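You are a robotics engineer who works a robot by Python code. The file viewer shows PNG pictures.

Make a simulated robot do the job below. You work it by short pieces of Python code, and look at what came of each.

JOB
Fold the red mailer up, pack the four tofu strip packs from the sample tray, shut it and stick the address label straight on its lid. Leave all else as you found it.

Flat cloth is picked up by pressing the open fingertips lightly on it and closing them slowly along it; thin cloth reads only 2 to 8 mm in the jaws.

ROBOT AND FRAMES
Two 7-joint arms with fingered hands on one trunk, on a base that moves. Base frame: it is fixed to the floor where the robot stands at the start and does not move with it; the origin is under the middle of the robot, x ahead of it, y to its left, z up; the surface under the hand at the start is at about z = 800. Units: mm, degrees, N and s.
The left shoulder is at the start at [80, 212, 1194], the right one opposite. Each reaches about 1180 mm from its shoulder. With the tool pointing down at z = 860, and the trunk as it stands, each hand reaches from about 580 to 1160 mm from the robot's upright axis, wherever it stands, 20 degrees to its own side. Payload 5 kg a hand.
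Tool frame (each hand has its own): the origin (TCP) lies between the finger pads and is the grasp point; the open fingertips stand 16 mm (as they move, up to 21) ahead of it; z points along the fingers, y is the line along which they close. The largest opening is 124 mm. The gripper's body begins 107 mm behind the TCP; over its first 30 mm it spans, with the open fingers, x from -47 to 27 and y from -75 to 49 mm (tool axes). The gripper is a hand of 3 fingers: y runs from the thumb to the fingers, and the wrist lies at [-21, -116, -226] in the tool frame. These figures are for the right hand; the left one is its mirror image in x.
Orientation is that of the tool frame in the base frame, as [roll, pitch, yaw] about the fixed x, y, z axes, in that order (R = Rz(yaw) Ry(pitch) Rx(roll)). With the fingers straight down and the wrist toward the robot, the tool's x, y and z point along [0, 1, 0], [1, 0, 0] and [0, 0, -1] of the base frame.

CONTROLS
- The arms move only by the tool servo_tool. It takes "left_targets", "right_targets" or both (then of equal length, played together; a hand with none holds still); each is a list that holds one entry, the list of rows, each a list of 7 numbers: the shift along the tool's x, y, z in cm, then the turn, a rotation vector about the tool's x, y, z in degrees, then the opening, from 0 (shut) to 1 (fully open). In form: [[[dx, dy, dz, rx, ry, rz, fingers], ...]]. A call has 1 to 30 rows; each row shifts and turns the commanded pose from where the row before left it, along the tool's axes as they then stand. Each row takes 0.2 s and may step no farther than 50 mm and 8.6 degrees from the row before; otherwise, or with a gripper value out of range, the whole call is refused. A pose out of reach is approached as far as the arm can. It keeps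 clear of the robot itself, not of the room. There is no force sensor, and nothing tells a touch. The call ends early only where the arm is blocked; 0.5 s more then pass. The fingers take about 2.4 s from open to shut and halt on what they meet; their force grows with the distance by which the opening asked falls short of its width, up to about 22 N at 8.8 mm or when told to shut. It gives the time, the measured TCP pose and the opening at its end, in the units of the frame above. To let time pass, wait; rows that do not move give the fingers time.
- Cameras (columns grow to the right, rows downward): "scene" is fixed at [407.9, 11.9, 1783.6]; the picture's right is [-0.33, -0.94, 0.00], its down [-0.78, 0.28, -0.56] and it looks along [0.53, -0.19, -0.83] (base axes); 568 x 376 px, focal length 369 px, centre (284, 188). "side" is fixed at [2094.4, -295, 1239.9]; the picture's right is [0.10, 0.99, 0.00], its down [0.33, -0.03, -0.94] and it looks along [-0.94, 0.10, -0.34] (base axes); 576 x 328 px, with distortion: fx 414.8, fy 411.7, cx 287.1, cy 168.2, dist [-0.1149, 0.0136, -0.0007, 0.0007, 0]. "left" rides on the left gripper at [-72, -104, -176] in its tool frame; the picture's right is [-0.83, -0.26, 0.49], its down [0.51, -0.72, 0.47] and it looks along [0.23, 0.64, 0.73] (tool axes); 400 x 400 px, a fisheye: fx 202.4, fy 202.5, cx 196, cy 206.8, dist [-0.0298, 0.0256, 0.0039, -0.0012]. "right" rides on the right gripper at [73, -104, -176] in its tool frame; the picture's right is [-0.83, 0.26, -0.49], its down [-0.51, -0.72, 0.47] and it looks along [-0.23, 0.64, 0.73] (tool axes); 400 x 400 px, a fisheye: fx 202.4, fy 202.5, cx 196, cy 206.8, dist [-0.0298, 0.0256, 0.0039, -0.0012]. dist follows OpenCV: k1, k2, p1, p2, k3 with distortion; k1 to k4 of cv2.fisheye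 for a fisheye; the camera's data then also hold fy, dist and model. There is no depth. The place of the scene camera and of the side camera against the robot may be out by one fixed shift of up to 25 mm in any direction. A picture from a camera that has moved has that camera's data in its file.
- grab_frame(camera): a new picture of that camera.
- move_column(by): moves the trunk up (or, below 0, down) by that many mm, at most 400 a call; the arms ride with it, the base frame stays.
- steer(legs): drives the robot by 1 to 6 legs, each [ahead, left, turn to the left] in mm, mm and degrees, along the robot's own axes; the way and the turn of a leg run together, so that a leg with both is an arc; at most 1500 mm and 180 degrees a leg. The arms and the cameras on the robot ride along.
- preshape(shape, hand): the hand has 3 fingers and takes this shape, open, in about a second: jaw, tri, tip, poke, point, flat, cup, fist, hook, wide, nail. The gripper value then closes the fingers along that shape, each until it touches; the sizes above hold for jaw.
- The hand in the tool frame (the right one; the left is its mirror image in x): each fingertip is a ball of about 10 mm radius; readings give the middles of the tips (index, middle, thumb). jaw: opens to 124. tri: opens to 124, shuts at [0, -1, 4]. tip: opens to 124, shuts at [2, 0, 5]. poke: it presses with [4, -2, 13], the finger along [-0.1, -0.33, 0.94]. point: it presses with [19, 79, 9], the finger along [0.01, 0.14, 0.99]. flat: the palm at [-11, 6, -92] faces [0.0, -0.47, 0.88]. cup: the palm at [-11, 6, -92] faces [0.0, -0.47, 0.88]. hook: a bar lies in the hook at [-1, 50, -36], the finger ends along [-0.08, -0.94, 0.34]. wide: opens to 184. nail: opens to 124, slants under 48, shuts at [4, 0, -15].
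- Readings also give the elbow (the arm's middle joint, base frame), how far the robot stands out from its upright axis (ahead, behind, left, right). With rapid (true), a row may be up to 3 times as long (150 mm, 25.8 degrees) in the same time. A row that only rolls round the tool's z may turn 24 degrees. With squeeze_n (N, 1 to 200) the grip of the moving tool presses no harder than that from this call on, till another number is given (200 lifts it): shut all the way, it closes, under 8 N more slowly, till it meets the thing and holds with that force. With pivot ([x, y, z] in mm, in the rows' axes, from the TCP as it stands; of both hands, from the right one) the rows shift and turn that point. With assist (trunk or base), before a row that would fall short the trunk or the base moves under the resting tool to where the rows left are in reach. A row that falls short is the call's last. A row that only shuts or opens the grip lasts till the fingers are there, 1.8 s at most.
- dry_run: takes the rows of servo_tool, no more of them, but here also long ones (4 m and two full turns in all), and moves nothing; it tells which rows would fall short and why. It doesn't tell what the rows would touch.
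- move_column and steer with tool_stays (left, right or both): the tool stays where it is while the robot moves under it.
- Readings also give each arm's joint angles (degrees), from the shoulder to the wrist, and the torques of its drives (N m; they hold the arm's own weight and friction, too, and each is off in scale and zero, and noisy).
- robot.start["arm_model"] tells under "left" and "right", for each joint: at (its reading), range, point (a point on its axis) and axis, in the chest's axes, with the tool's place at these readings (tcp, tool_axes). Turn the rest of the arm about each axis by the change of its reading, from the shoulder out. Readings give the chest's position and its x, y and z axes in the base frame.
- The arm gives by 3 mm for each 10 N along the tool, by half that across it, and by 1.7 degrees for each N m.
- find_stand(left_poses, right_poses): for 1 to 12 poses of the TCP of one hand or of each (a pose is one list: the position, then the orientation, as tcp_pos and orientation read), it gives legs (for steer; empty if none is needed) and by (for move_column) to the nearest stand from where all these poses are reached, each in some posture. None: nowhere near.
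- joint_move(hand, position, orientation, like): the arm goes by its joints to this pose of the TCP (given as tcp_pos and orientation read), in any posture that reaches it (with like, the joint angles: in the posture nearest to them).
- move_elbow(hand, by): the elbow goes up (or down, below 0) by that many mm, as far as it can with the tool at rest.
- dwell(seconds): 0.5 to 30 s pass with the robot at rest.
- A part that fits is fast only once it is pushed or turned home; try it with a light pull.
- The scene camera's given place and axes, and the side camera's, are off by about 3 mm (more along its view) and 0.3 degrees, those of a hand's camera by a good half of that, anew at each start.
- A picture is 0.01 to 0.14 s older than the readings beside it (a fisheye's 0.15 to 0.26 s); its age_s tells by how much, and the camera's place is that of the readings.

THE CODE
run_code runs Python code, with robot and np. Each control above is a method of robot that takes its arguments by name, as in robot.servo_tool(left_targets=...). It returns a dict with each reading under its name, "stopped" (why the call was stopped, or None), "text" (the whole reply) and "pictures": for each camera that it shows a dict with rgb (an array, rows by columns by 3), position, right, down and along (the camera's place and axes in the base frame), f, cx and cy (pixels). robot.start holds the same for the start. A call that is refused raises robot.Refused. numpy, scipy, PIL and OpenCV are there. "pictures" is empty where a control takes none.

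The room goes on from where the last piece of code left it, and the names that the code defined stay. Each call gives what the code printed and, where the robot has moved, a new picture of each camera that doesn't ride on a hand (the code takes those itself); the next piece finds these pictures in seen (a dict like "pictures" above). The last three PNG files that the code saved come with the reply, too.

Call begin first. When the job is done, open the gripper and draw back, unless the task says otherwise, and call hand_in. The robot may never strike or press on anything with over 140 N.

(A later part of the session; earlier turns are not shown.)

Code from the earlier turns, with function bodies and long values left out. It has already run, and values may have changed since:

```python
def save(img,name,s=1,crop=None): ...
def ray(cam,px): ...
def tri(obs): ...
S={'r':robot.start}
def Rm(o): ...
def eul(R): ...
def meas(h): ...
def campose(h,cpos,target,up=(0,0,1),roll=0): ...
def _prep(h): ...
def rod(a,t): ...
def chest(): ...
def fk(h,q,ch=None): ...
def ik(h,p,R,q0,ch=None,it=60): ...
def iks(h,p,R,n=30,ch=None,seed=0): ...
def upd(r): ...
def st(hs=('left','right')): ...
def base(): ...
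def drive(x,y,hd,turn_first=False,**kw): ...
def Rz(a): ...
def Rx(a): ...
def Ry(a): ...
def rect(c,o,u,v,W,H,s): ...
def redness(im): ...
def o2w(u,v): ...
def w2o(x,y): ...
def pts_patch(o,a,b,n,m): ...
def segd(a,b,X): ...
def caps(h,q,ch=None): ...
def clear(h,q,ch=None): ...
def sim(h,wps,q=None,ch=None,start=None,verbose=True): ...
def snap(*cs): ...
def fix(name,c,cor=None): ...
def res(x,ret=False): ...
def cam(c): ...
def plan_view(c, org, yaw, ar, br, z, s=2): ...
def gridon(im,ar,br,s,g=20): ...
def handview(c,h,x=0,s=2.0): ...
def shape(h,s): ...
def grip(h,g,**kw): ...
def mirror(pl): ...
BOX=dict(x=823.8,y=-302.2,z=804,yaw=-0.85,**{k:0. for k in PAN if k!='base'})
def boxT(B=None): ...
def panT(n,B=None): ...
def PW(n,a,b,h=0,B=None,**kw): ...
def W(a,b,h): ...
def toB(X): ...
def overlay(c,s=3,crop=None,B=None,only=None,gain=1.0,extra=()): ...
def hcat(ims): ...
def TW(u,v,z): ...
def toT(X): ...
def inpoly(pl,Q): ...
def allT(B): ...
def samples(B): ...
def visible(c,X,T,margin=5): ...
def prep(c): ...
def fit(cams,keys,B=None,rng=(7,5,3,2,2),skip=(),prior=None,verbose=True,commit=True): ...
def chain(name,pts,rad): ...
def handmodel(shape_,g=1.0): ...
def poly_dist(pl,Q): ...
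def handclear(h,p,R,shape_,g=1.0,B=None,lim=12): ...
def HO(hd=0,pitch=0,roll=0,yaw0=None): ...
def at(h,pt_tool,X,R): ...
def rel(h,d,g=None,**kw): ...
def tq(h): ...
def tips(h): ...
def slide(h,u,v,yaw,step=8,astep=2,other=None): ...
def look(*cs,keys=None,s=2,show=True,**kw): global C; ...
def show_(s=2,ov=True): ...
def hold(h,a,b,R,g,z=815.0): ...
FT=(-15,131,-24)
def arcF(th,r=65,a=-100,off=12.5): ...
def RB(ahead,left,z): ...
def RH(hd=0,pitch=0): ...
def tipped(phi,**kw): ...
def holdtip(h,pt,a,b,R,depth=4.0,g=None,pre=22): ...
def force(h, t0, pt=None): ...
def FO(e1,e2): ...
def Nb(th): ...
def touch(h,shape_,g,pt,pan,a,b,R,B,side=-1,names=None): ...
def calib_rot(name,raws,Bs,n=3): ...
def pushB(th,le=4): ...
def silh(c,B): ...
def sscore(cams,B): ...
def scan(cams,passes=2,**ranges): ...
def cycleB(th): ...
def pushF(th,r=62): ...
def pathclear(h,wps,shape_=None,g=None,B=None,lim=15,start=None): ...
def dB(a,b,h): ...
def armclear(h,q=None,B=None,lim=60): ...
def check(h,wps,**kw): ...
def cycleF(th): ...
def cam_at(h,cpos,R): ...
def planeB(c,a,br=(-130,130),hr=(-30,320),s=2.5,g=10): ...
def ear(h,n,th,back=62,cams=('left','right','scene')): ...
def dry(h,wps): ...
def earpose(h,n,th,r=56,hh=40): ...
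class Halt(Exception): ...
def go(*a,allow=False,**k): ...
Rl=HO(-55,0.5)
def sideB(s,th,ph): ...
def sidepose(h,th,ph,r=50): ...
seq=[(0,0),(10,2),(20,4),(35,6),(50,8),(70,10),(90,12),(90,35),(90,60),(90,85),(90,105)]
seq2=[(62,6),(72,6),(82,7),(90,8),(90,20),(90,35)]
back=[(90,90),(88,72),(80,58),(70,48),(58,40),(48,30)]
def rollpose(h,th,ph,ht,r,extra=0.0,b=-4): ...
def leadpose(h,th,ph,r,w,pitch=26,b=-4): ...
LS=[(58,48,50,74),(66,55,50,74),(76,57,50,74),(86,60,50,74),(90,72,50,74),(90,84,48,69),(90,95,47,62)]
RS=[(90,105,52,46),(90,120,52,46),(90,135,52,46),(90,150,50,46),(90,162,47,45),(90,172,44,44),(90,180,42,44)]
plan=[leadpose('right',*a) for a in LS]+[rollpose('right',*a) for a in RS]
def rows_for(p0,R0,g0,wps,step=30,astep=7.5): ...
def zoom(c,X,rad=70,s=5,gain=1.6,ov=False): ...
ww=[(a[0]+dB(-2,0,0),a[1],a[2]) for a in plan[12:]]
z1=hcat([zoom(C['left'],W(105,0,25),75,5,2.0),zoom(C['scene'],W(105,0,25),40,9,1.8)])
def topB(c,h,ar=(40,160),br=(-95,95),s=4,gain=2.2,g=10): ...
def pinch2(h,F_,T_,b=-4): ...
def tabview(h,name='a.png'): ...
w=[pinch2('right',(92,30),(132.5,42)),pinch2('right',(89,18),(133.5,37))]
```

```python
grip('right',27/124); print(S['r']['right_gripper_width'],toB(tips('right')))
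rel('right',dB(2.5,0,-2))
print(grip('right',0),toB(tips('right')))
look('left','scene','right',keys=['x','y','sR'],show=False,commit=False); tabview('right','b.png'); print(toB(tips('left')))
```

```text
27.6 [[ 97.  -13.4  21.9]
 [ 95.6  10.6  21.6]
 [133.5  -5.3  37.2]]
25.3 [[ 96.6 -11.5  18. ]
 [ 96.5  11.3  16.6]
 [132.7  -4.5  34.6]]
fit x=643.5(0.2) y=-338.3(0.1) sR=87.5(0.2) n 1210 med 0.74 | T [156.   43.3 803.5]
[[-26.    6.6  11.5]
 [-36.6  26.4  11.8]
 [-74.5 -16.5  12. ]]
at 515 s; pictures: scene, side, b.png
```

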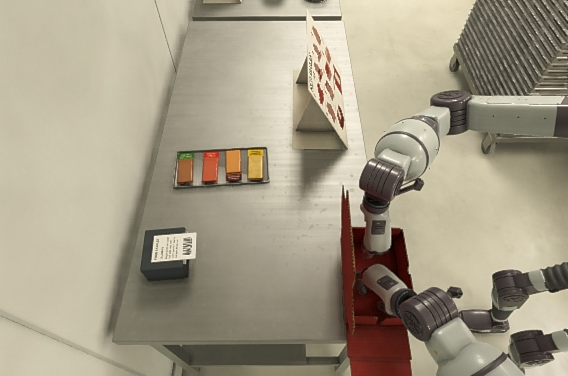

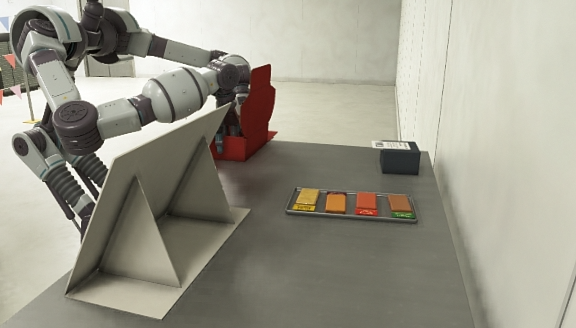

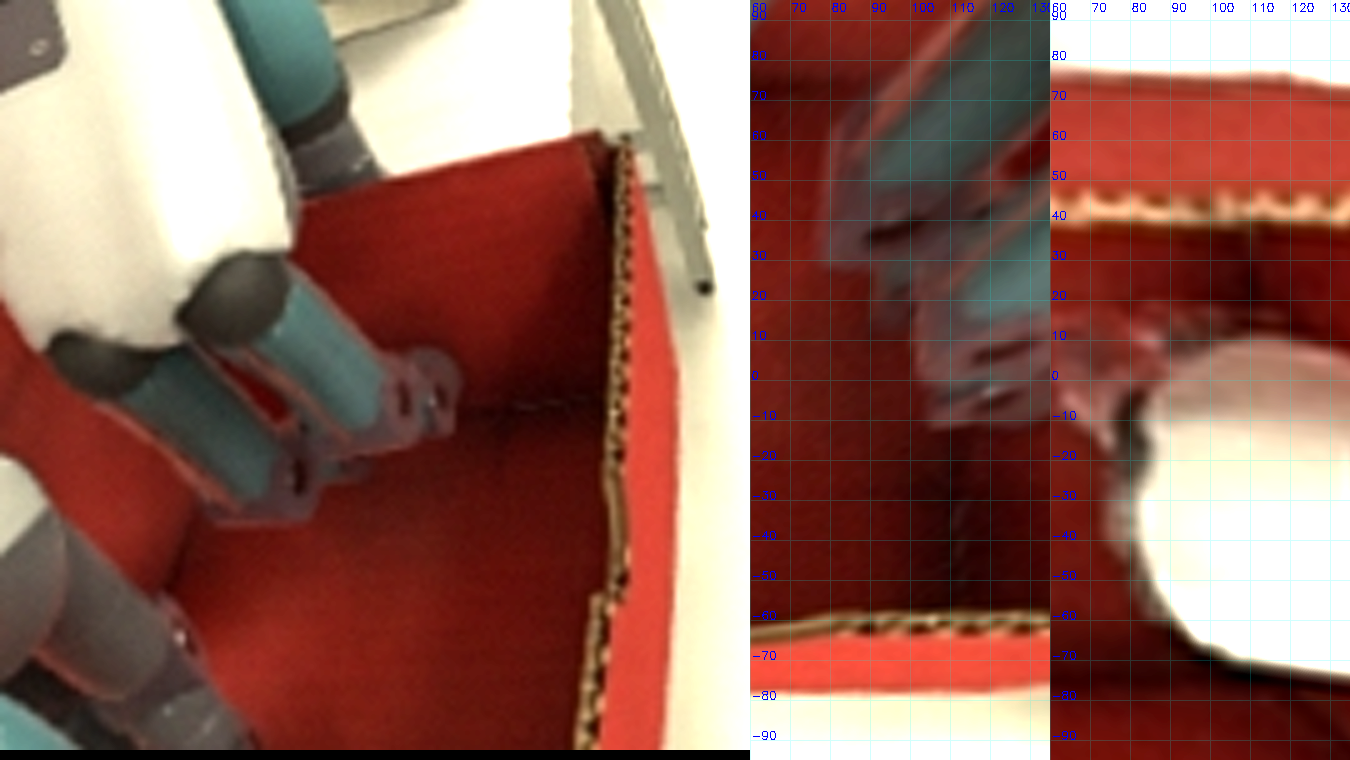

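```python
grip('right',27/124); rel('right',dB(2,0,0)); print(grip('right',0),toB(tips('right')))
look('left','scene',show=False); tabview('right','a.png')
grip('right',45/124); 
p,R=meas('right'); R2=HO(90,0)
go(right=[(W(115,-4,40),R2,45/124),(W(118,-10,125),R2,45/124),(W(150,-30,135),HO(80,0),45/124)],step=10,astep=5,quiet=True)
look('left','scene','right',keys=['x','y','yaw','sR','iR','F','B'],show=False); tabview('right','b.png'); save(hcat([overlay(C[k],2) for k in ('left','right')]),'c.png')
```

```text
15.1 [[103.7 -13.1  17.5]
 [103.3  12.2  19.9]
 [136.8  -5.1  35.9]]
fit x=644.8(0.2) y=-338.9(0.2) yaw=-21.1(0.1) sR=88.9(0.4) iR=91.8(0.7) F=87.5(0.2) B=86.3(0.1) n 1430 med 0.67 | T [157.4  43.2 803.5]
at 526 s; pictures: scene, side, a.png, b.png, c.png
```

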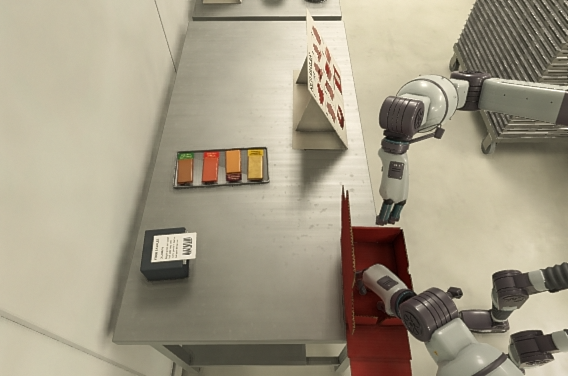

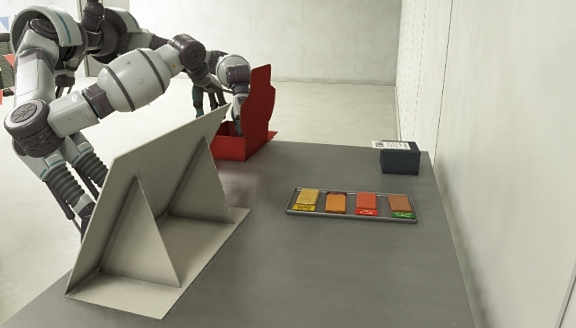

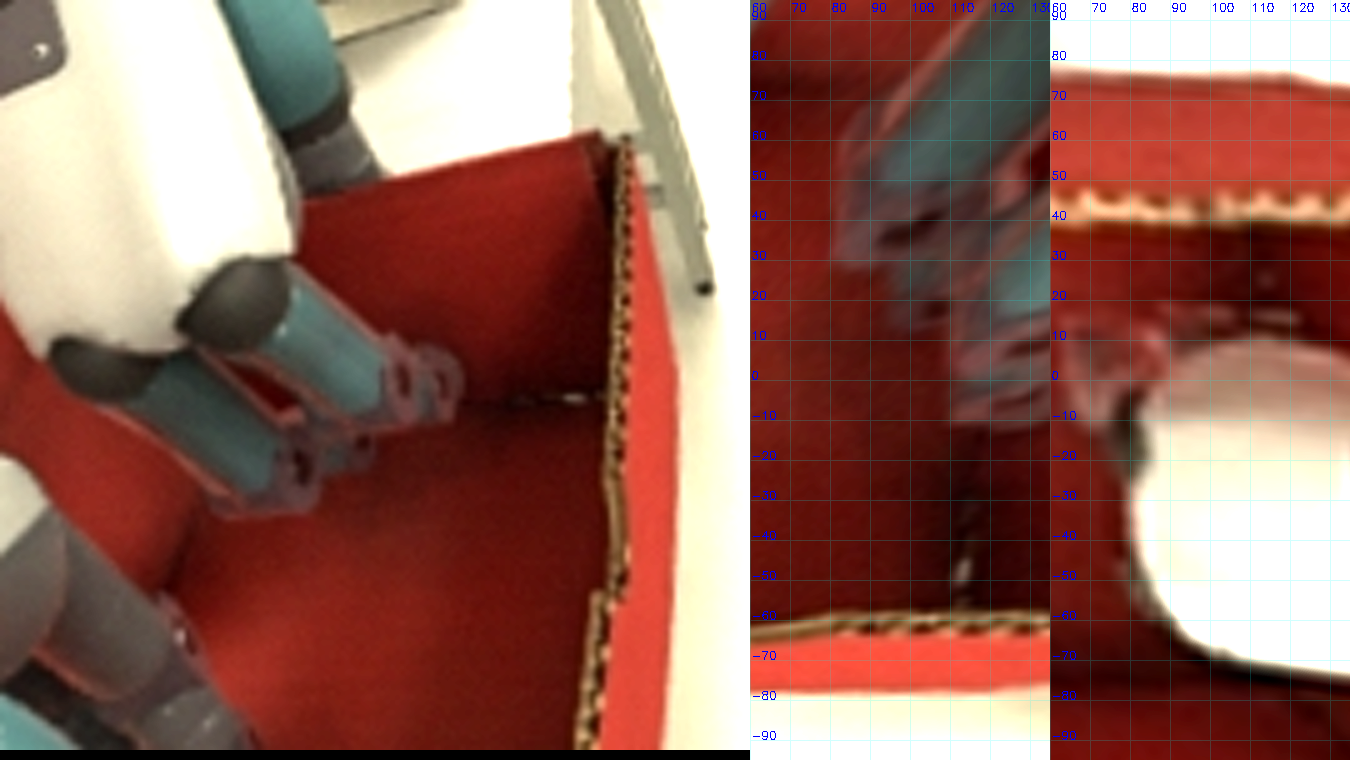

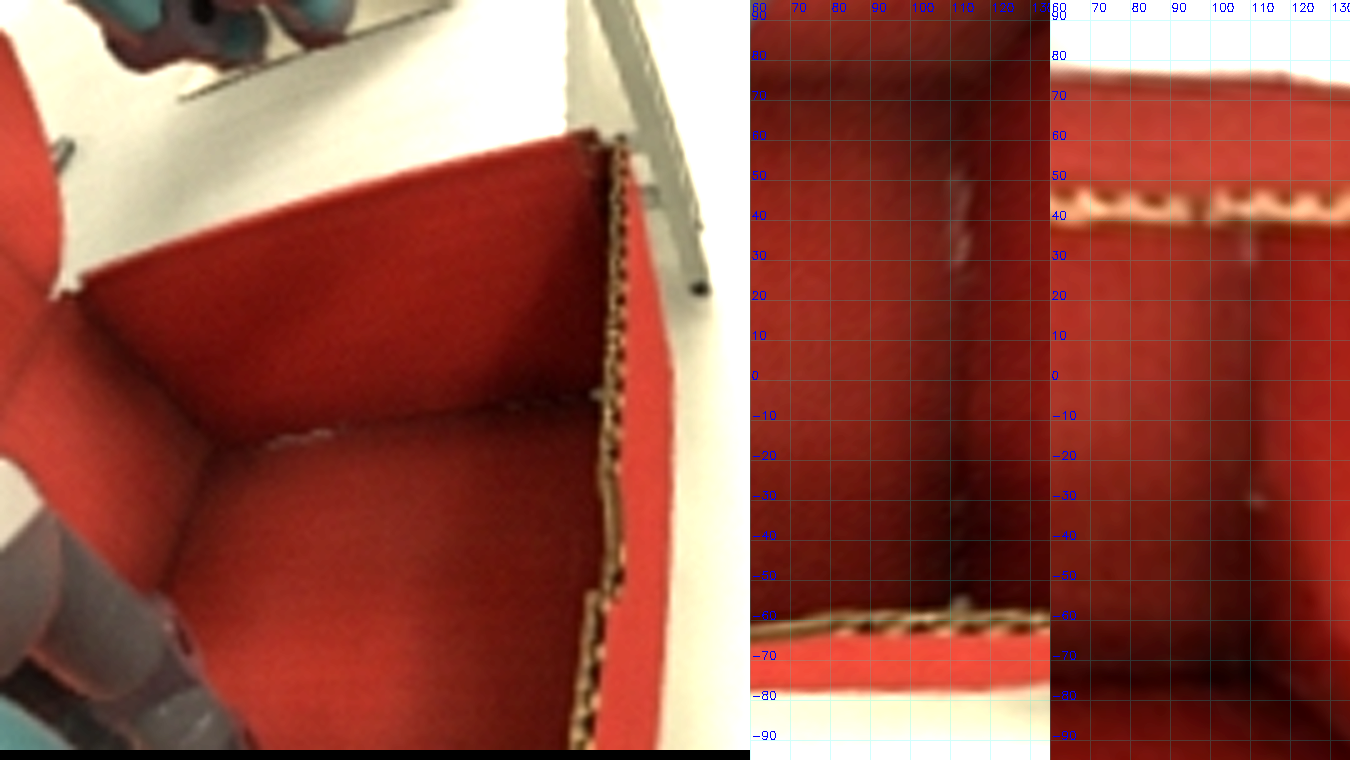

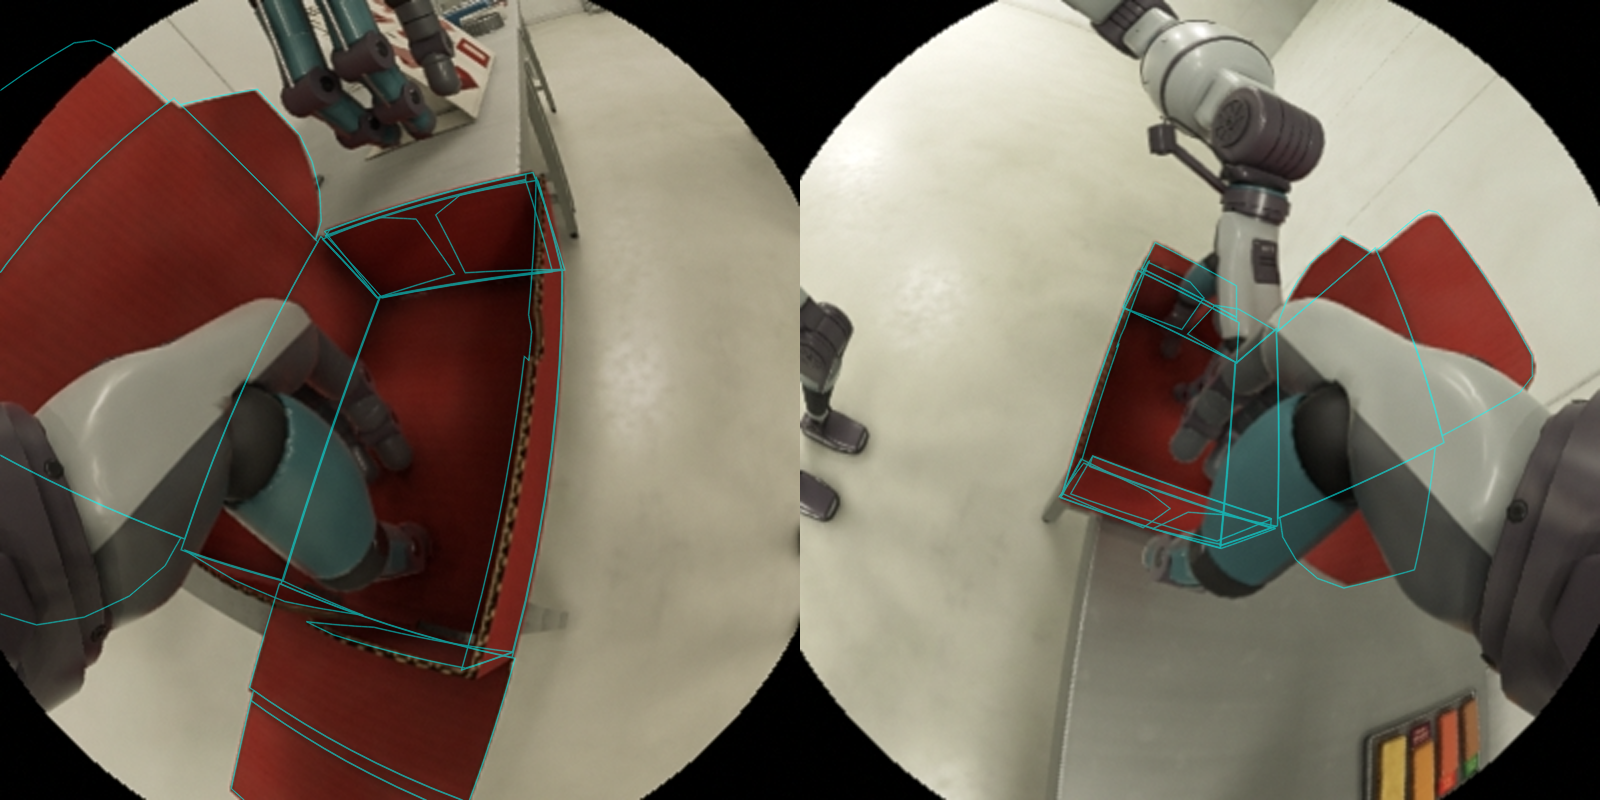

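```python
BOX.update(sR=89.5,pR=90,iR=91,eFR=90,eBR=90)
rel('left',[0,0,16])
w=[(W(-50,-3,125),Rl,0.3),(W(-200,-70,150),HO(-55,10),0.3),(W(-330,-120,130),HO(-55,25),0.3)]
check('left',w); go(left=w,step=20,quiet=True); shape('left','flat')
Rh=HO(55,0.5); w=[(W(52,-5,130),Rh,0.3),(W(52,0,30),Rh,0.3)]
check('right',w); go(right=w,step=20,quiet=True); grip('right',0.3); hold('right',52,0,Rh,0.3,z=810.5)
look('left','scene','right',keys=['x','y','yaw','F','B','eFL','eBL'])
def sidepose(h,th,ph,r=50):
    s=1 if h=='right' else -1; n='R' if s>0 else 'L'; tot=th+ph; B=sideB(s,th,ph)
    b=np.interp(tot,[0,45],[-15,-6]); hd=s*np.interp(tot,[0,20,70,130],[55,55,65,75]); pt=np.interp(tot,[0,20,90,150,200],[38,34,22,5,-12])
    R=HO(hd,pt,s*np.interp(tot,[0,90,180],[0,0,-8]))
    return touch(h,'flat',1,FT,'i'+n,s*(205.5+r),b,R,B),R
for th,ph in [(-5,0),(0,0),(10,2),(20,4),(50,6),(90,12),(90,60),(90,105)]:
    B=sideB(-1,max(th,0),ph); print(th,ph,handclear('left',*sidepose('left',th,ph),'flat',B=B,lim=14),{k:v for k,v in handclear('right',*meas('right'),'jaw',0.3,B=B,lim=25).items() if k[0] in 'ie'})
p,R=sidepose('left',-5,0); w=[(p+dB(-60,-40,90),R),(p+dB(-60,-40,0),R),(p,R)]
check('left',w); print(dry('left',w+[sidepose('left',*a) for a in seq]))
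```

```text
left box: {} | arm: {} | room: {} ik 0.000 | every row is in reach
right box: {'pR': (11.8, 'thumb', 1), 'iR': (10.5, 'thumb', 1)} | arm: {} | room: {} ik 0.000 | every row is in reach
hold [52.2 -0.3 16.8] tips z [815.4 815.7 816.3] dtq [-10.5   0.7  -8.3  -5.1  -0.   -1.5  -0.4]
fit x=646.9(0.1) y=-339.2(0.2) yaw=-21.2(0.1) F=87.7(0.2) B=86.4(0.1) eFL=82.4(0.8) eBL=82.5(1.0) n 1637 med 0.54 | T [159.5  43.6 803.5]
-5 0 {'iL': (9.7, 'mid')} {'eFR': (17.2, 'thumb'), 'iR': (11.0, 'thumb')}
0 0 {'iL': (-2.1, 'mid')} {'eFR': (17.2, 'thumb'), 'iR': (11.0, 'thumb')}
10 2 {'iL': (0.0, 'midT')} {'eFR': (17.2, 'thumb'), 'iR': (11.0, 'thumb')}
20 4 {'iL': (-0.0, 'indexT')} {'eFR': (17.2, 'thumb'), 'iR': (11.0, 'thumb')}
50 6 {'iL': (0.0, 'indexT')} {'eFR': (17.2, 'thumb'), 'iR': (11.0, 'thumb')}
90 12 {'iL': (0.0, 'midT')} {'eFR': (17.2, 'thumb'), 'iR': (11.0, 'thumb')}
90 60 {'iL': (-0.0, 'midT')} {'eFR': (17.2, 'thumb'), 'iR': (11.0, 'thumb')}
90 105 {'iL': (0.0, 'midT')} {'eFR': (17.2, 'thumb'), 'iR': (11.0, 'thumb')}
left box: {'iL': (9.7, 'mid', 2)} | arm: {} | room: {} ik 0.001 | every row is in reach
every row is in reach
at 538 s; pictures: scene, side, a.png, b.png
```

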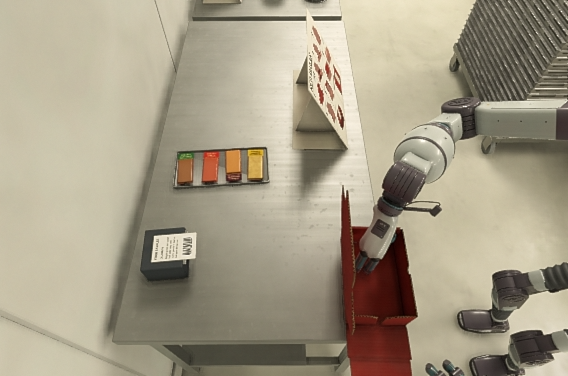

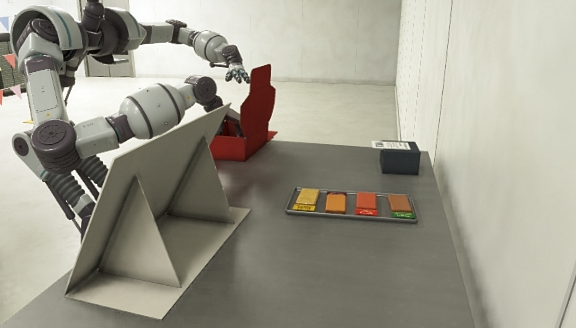

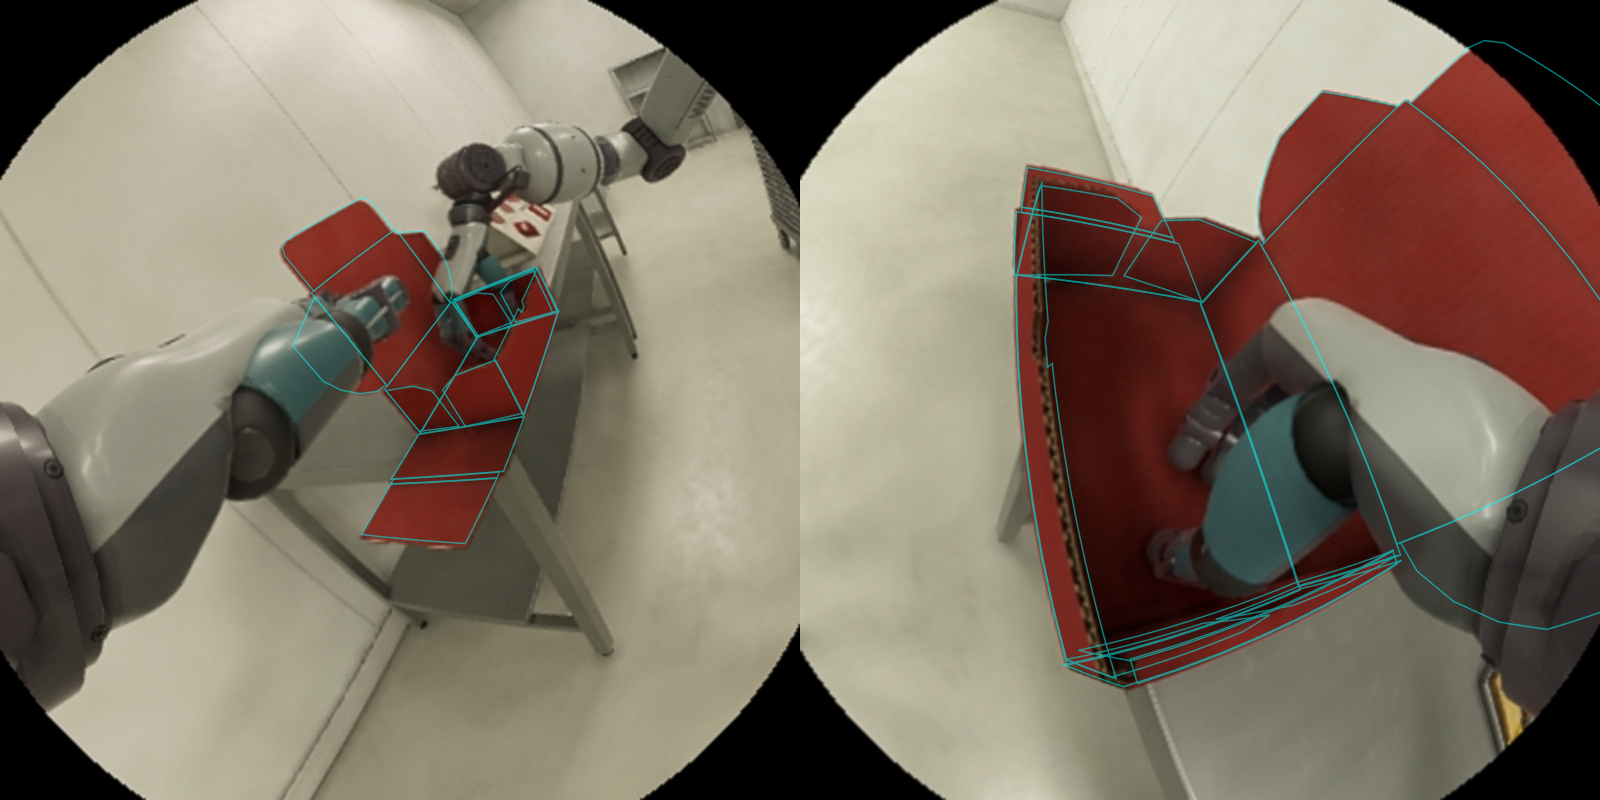

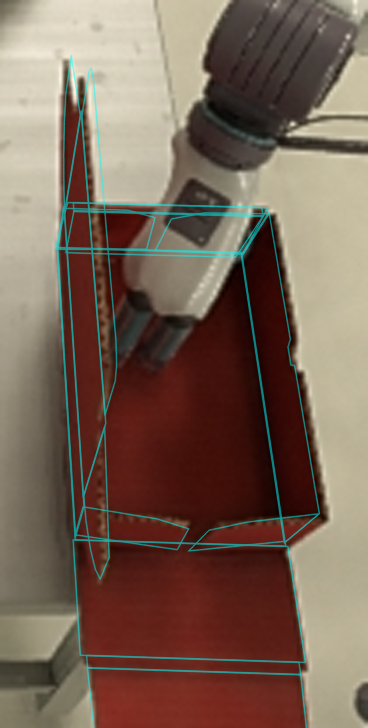

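```python
BOX.update(x=645.0,y=-338.9,eFL=85,eBL=86)
p,R=sidepose('left',-6,0); w=[(p+dB(-60,-40,90),R),(p+dB(-60,-40,0),R),(p,R)]
go(left=w[:2],step=20,quiet=True); print(clear('left',np.array(S['r']['left_joint angles']))); go(left=w[2:],step=10)
go(left=[sidepose('left',*a) for a in seq[:5]],step=7,astep=3); BOX.update(sideB(-1,52,4))
look('left','right','scene',keys=['sL','iL'],rng=(9,6,4,2,2),show=False)
if abs(BOX['sL']-52)<7:
    go(left=[sidepose('left',*a) for a in seq2],step=6,astep=3); BOX.update(sideB(-1,90,30))
    look('left','right','scene',keys=['sL','iL','F','B'],rng=(9,6,4,2,2),show=False); print(toB(tips('right')))
show_()
```

```text
left hand out of reach, approached as far as the arm can: row 4 (row 4: joint 5 at its end (1 is at the shoulder); short by 5.0 mm and 1.0 degrees)
left at [ 275.7 -324.3  865.1] err [ 25.2 -11.9 187.9] ang 7.7 w 0.1 q [ 76.  90. -72. 115. 164. -27. -97.]
Traceback (most recent call last):
  File "code92", line 4, in <module>
    go(left=w[:2],step=20,quiet=True); print(clear('left',np.array(S['r']['left_joint angles']))); go(left=w[2:],step=10)
    ~~^^^^^^^^^^^^^^^^^^^^^^^^^^^^^^^
  File "code74", line 6, in go
    if not ok and not allow: raise Halt('move fell short')
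                             ^^^^^^^^^^^^^^^^^^^^^^^^^^^^^
Halt: move fell short
at 540 s; pictures: scene, side
```

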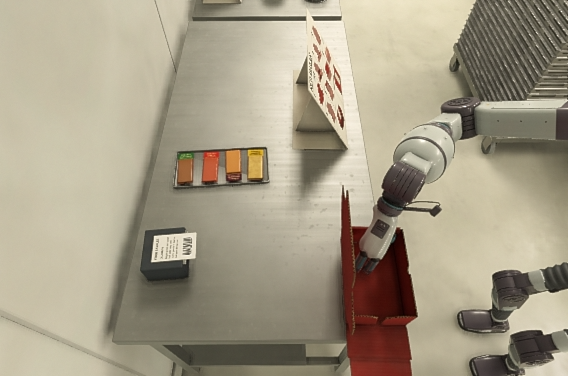

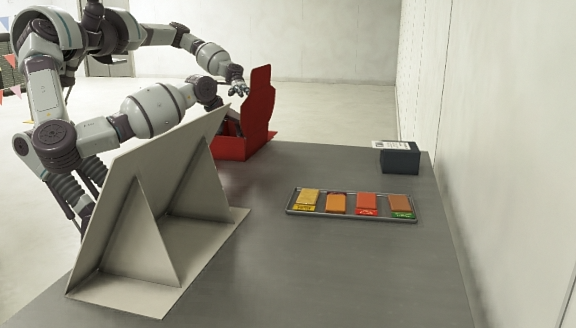

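```python
upd(robot.move_elbow(hand='left',by=-250)); st(['left']); print(clear('left',np.array(S['r']['left_joint angles'])))
print(dry('left',w+[sidepose('left',*a) for a in seq]))
go(left=w[:2],step=20,quiet=True); print(clear('left',np.array(S['r']['left_joint angles']))); go(left=w[2:],step=10)
go(left=[sidepose('left',*a) for a in seq[:5]],step=7,astep=3); BOX.update(sideB(-1,52,4))
look('left','right','scene',keys=['sL','iL'],rng=(9,6,4,2,2),show=False)
if abs(BOX['sL']-52)<7:
    go(left=[sidepose('left',*a) for a in seq2],step=6,astep=3); BOX.update(sideB(-1,90,30))
    look('left','right','scene',keys=['sL','iL','F','B'],rng=(9,6,4,2,2),show=False); print(toB(tips('right')))
show_()
```

```text
left [ 275.8 -324.2  865.1] [149.7   0.  103.6] w 0.1 flat q [ 76.4  90.2 -71.9 115.5 163.5 -27.1 -96.8] el [-207.2 -649.8 1178.9]
{'card': (770, 'fing'), 'wall': (749, 'fing'), 'disp': (730, 'hand'), 'table': (270, 'hand')}
left hand would fall short: row 1, 2 (row 1: joint 5 at its end (1 is at the shoulder); short by 100.0 mm and 8.0 degrees; another posture of the arm reaches the last pose; with assist the robot looks for a place from which the rows are in reach)
left hand out of reach, approached as far as the arm can: row 1 (row 1: joint 5 at its end (1 is at the shoulder); short by 14.0 mm and 1.0 degrees)
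left at [ 275.2 -323.2  860.6] err [ 24.7 -10.8 183.4] ang 7.7 w 0.1 q [ 76.  90. -72. 115. 164. -27. -98.]
Traceback (most recent call last):
  File "code93", line 4, in <module>
    go(left=w[:2],step=20,quiet=True); print(clear('left',np.array(S['r']['left_joint angles']))); go(left=w[2:],step=10)
    ~~^^^^^^^^^^^^^^^^^^^^^^^^^^^^^^^
  File "code74", line 6, in go
    if not ok and not allow: raise Halt('move fell short')
                             ^^^^^^^^^^^^^^^^^^^^^^^^^^^^^
Halt: move fell short
at 542 s; pictures: scene, side
```

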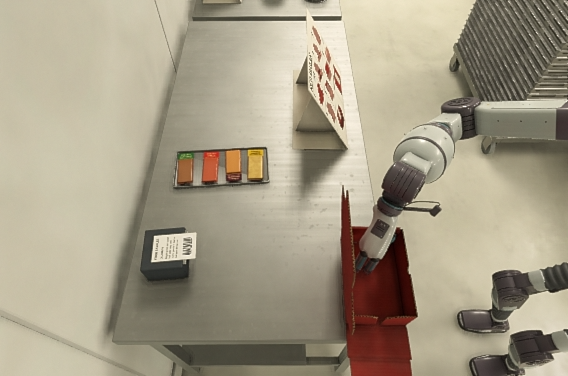

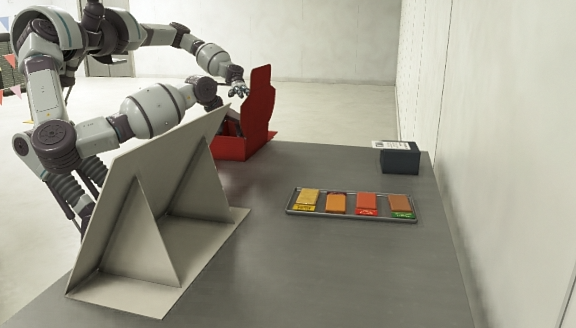

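```python
print(toB(tips('left')))
R=HO(-45,15); p=at('left',FT,W(-380,-100,200),R)
print(dry('left',(p,R))); go(left=(p,R),step=25)
R=HO(-55,30); p=at('left',FT,W(-400,-100,170),R)
q,e=ik('left',p,R,[15,45,10,115,100,-55,-60]); print(q,e,toT(fk('left',q)[2][3]))
upd(robot.joint_move(hand='left',position=list(map(float,p)),orientation=list(map(float,eul(R))),like=list(map(float,q)))); st(['left'])
print(dry('left',w+[sidepose('left',*a) for a in seq])); sim('left',w+[sidepose('left',*a) for a in seq])
```

```text
[[-269.2  -81.7  143. ]
 [-276.   -49.3  143.5]
 [-296.5 -143.6  141. ]]
every row is in reach
left at [ 151.5 -356.2  948.2] err [1.  0.6 1.8] ang 0.3 w 0.1 q [ 75. 108. -64. 123. 142. -30. -65.]
[  7.2  53.9  31.8 108.1 117.8 -68.5 -64.3] 9.279648356179065e-05 [-459.7 -644.2  941.6]
left [ 141.5 -325.8  887. ] [149.7   0.1 103.8] w 0.1 flat q [  6.1  55.4  32.  108.2 119.5 -67.1 -64.8] el [-170.8 -781.1  949.9]
every row is in reach
sim left err 0.001 margin 26 {'card': (578, 'fing'), 'wall': (697, 'fing'), 'disp': (561, 'hand'), 'table': (150, 'hand')} q_end [ 73.  47. -39. 118.  72. -86. -26.]
at 548 s; pictures: scene, side
```

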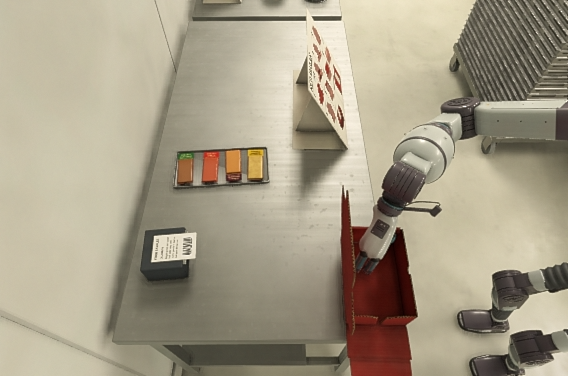

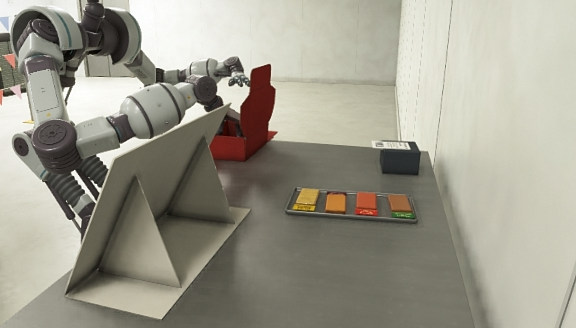

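```python
import inspect
print(BOX)
st()
print('seq',seq); print('seq2',seq2); print('back',back); print('LS',LS); print('RS',RS)
print([ (np.round(toB(x[0]),1)) for x in w])
```

```text
{'x': 645.0, 'y': -338.9, 'z': 803.5, 'yaw': -21.218027515974804, 'F': 87.7420086209243, 'B': 86.40592033604476, 'lid': 0.5, 'tuck': 0, 'eFR': 90, 'eBR': 90, 'dR': 0.0, 'sR': 89.5, 'pR': 90, 'iR': 91, 'eFL': 85, 'eBL': 86, 'dL': 0.0, 'sL': 0, 'pL': 0.0, 'iL': 0.0, 'rx': 0, 'ry': 0}
left [ 141.5 -325.8  887. ] [149.7   0.1 103.8] w 0.1 flat q [  6.1  55.4  32.  108.2 119.5 -67.1 -64.8] el [-170.8 -781.1  949.9]
right [ 693.4 -355.9  818.3] [ 180.     0.3 -146.1] w 37.1 jaw q [ 73.5  39.4 -48.9 111.5  58.5 -70.5   1.1] el [ 996.5 -806.8  928.9]
seq [(0, 0), (10, 2), (20, 4), (35, 6), (50, 8), (70, 10), (90, 12), (90, 35), (90, 60), (90, 85), (90, 105)]
seq2 [(62, 6), (72, 6), (82, 7), (90, 8), (90, 20), (90, 35)]
back [(90, 90), (88, 72), (80, 58), (70, 48), (58, 40), (48, 30)]
LS [(58, 48, 50, 74), (66, 55, 50, 74), (76, 57, 50, 74), (86, 60, 50, 74), (90, 72, 50, 74), (90, 84, 48, 69), (90, 95, 47, 62)]
RS [(90, 105, 52, 46), (90, 120, 52, 46), (90, 135, 52, 46), (90, 150, 50, 46), (90, 162, 47, 45), (90, 172, 44, 44), (90, 180, 42, 44)]
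[array([-377.4, -118. ,  -36.3]), array([-377.4, -118. , -126.3]), array([-317.4,  -78. , -126.3])]
at 548 s; pictures: none, as the robot has not moved
```

```python
go(left=w[:2],step=20); go(left=w[2:],step=10)
look('left','right','scene','side',show=False)
print('tips',[np.round(toB(t),1) for t in tips('left')])
show_(2)
```

```text
left at [ 249.  -312.6  676.2] err [-1.5 -0.2 -1. ] ang 0.2 w 0.1 q [ 18.  39.  10.  94. 114. -62. -84.]
left at [ 321.1 -295.6  678.6] err [0.2 1.2 1.4] ang 0.2 w 0.1 q [ 24.  37.   3.  96. 109. -57. -80.]
tips [array([-246.3,  -46.2,  -28.2]), array([-253.3,  -13.9,  -26.1]), array([-272.9, -107.7,  -37.7])]
at 554 s; pictures: scene, side, a.png, b.png
```

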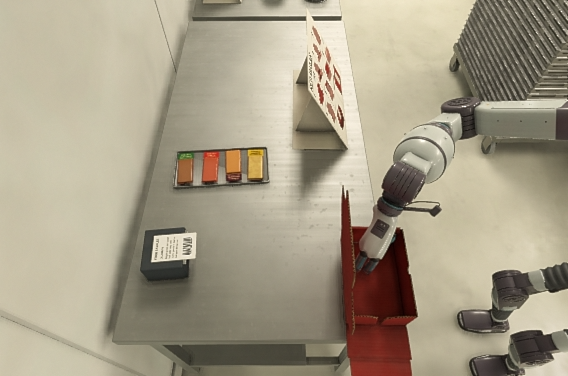

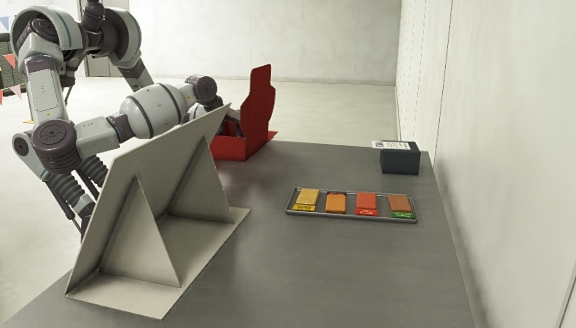

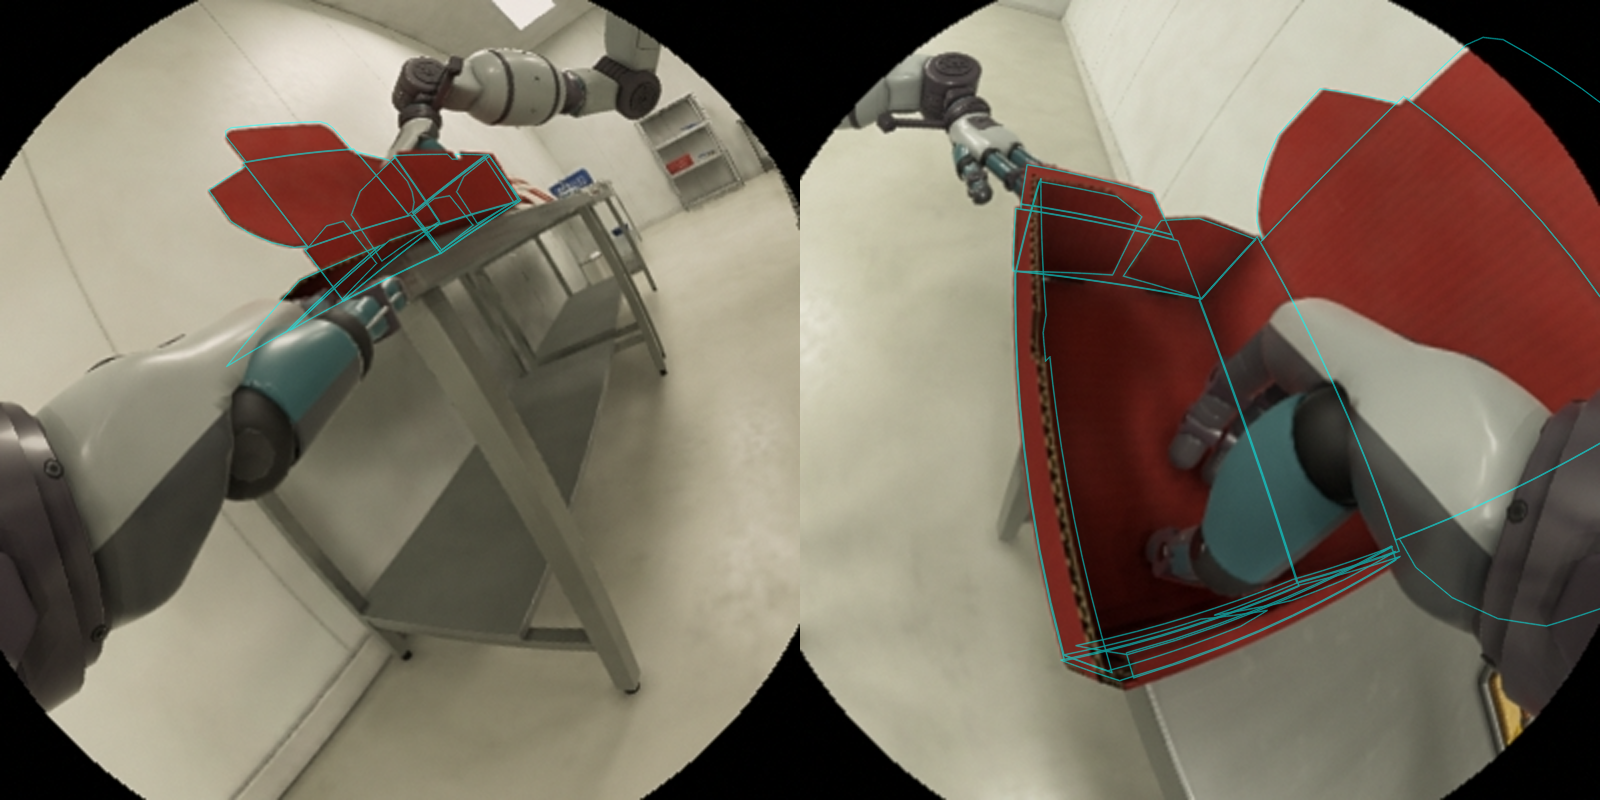

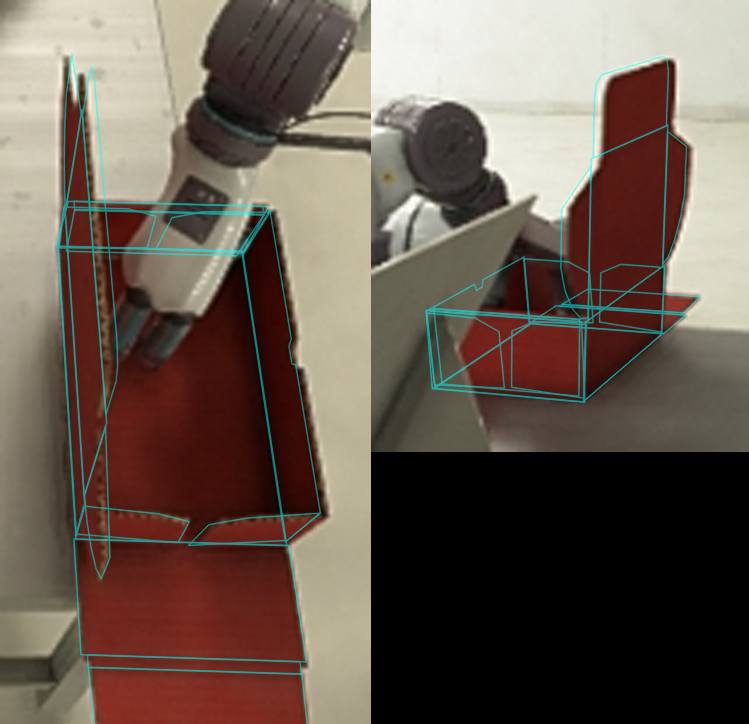

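```python
go(left=[sidepose('left',*a) for a in seq[:5]],step=7,astep=3); BOX.update(sideB(-1,52,4))
look('left','right','scene','side',keys=['sL','iL'])
print(BOX)
```

```text
left at [ 342.5 -295.4  821.9] err [-0.1 -1.3 -1.5] ang 0.2 w 0.1 q [ 34.  50.  -3. 108. 103. -61. -57.]
fit sL=58.3(0.3) iL=-7.9(0.8) n 1931 med 0.66 | T [157.6  43.2 803.5]
{'x': 645.0, 'y': -338.9, 'z': 803.5, 'yaw': -21.218027515974804, 'F': 87.7420086209243, 'B': 86.40592033604476, 'lid': 0.5, 'tuck': 0, 'eFR': 90, 'eBR': 90, 'dR': 0.0, 'sR': 89.5, 'pR': 90, 'iR': 91, 'eFL': 85, 'eBL': 86, 'dL': 0.0, 'sL': 58.28215150343546, 'pL': 2.0, 'iL': -7.9331443093824925, 'rx': 0, 'ry': 0}
at 560 s; pictures: scene, side, a.png, b.png
```

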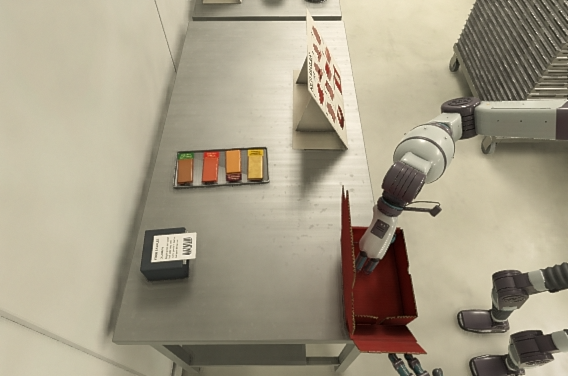

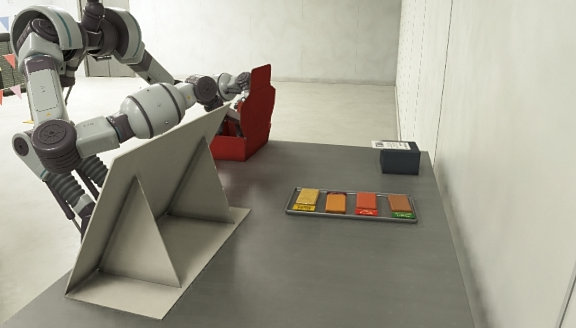

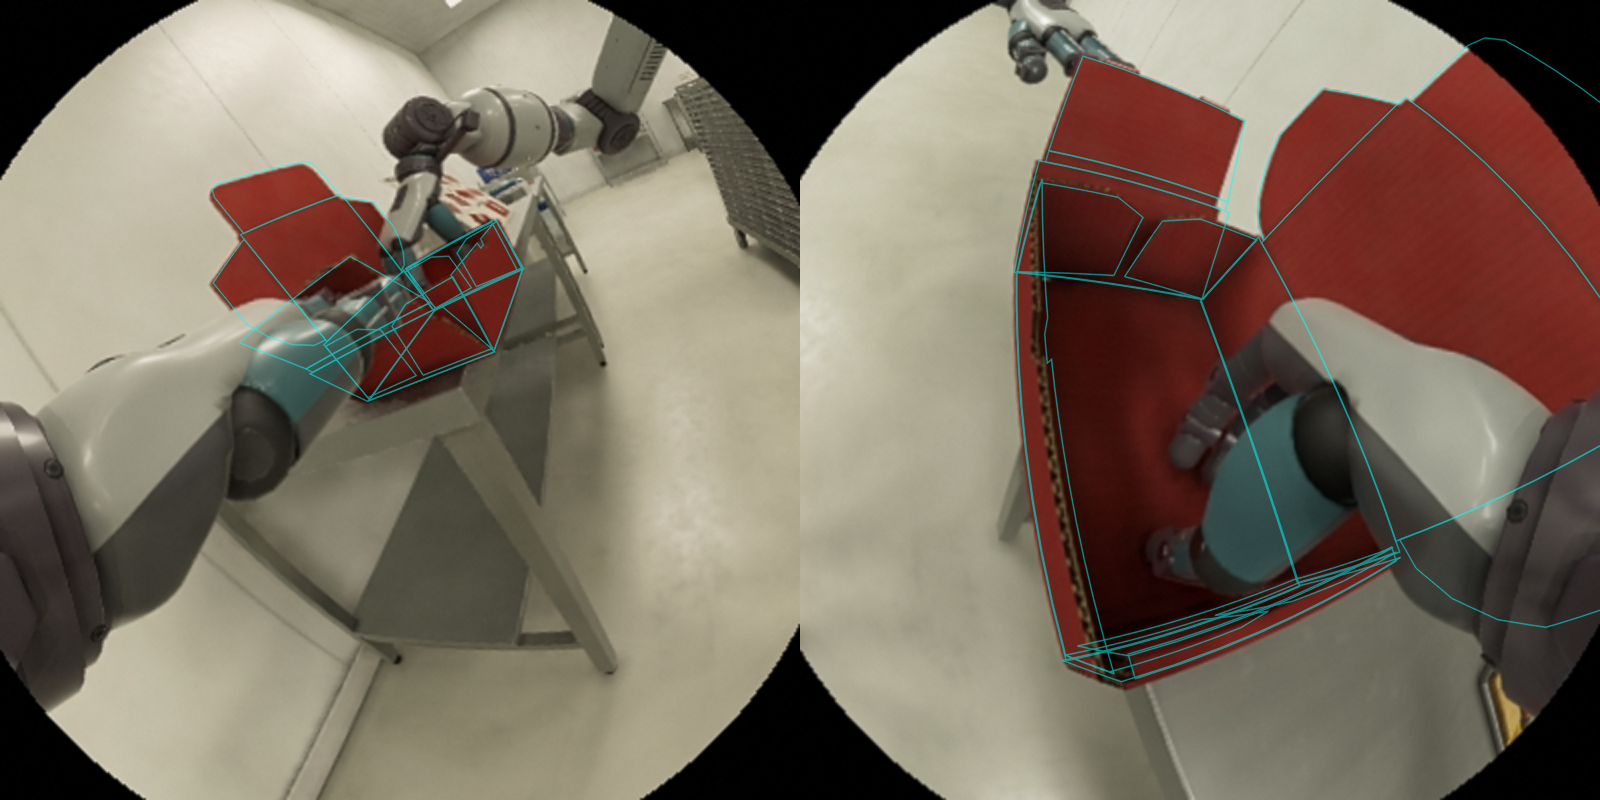

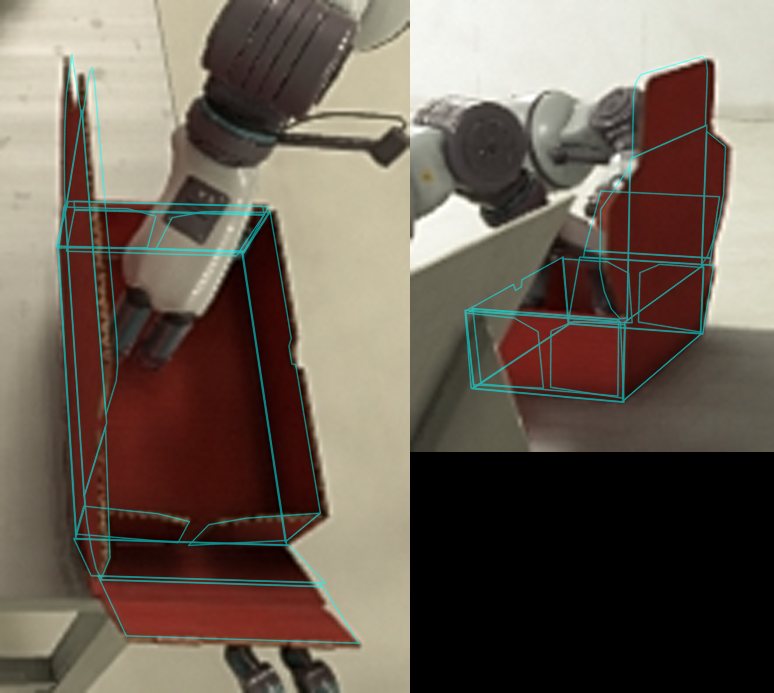

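```python
go(left=[sidepose('left',*a) for a in seq2],step=6,astep=3); BOX.update(sideB(-1,90,35))
look('left','right','scene','side',keys=['sL','iL'])
print(BOX)
```

```text
left at [ 428.2 -309.2  885.1] err [ 0.2  0.5 -0.2] ang 0.6 w 0.1 q [ 58.  50. -22. 113.  90. -73. -42.]
fit sL=89.1(0.5) iL=18.8(0.9) n 1822 med 0.75 | T [157.6  43.2 803.5]
{'x': 645.0, 'y': -338.9, 'z': 803.5, 'yaw': -21.218027515974804, 'F': 87.7420086209243, 'B': 86.40592033604476, 'lid': 0.5, 'tuck': 0, 'eFR': 90, 'eBR': 90, 'dR': 0.0, 'sR': 89.5, 'pR': 90, 'iR': 91, 'eFL': 85, 'eBL': 86, 'dL': 0.0, 'sL': 89.08921628345107, 'pL': 17.5, 'iL': 18.765804494398754, 'rx': 0, 'ry': 0}
at 565 s; pictures: scene, side, a.png, b.png
```

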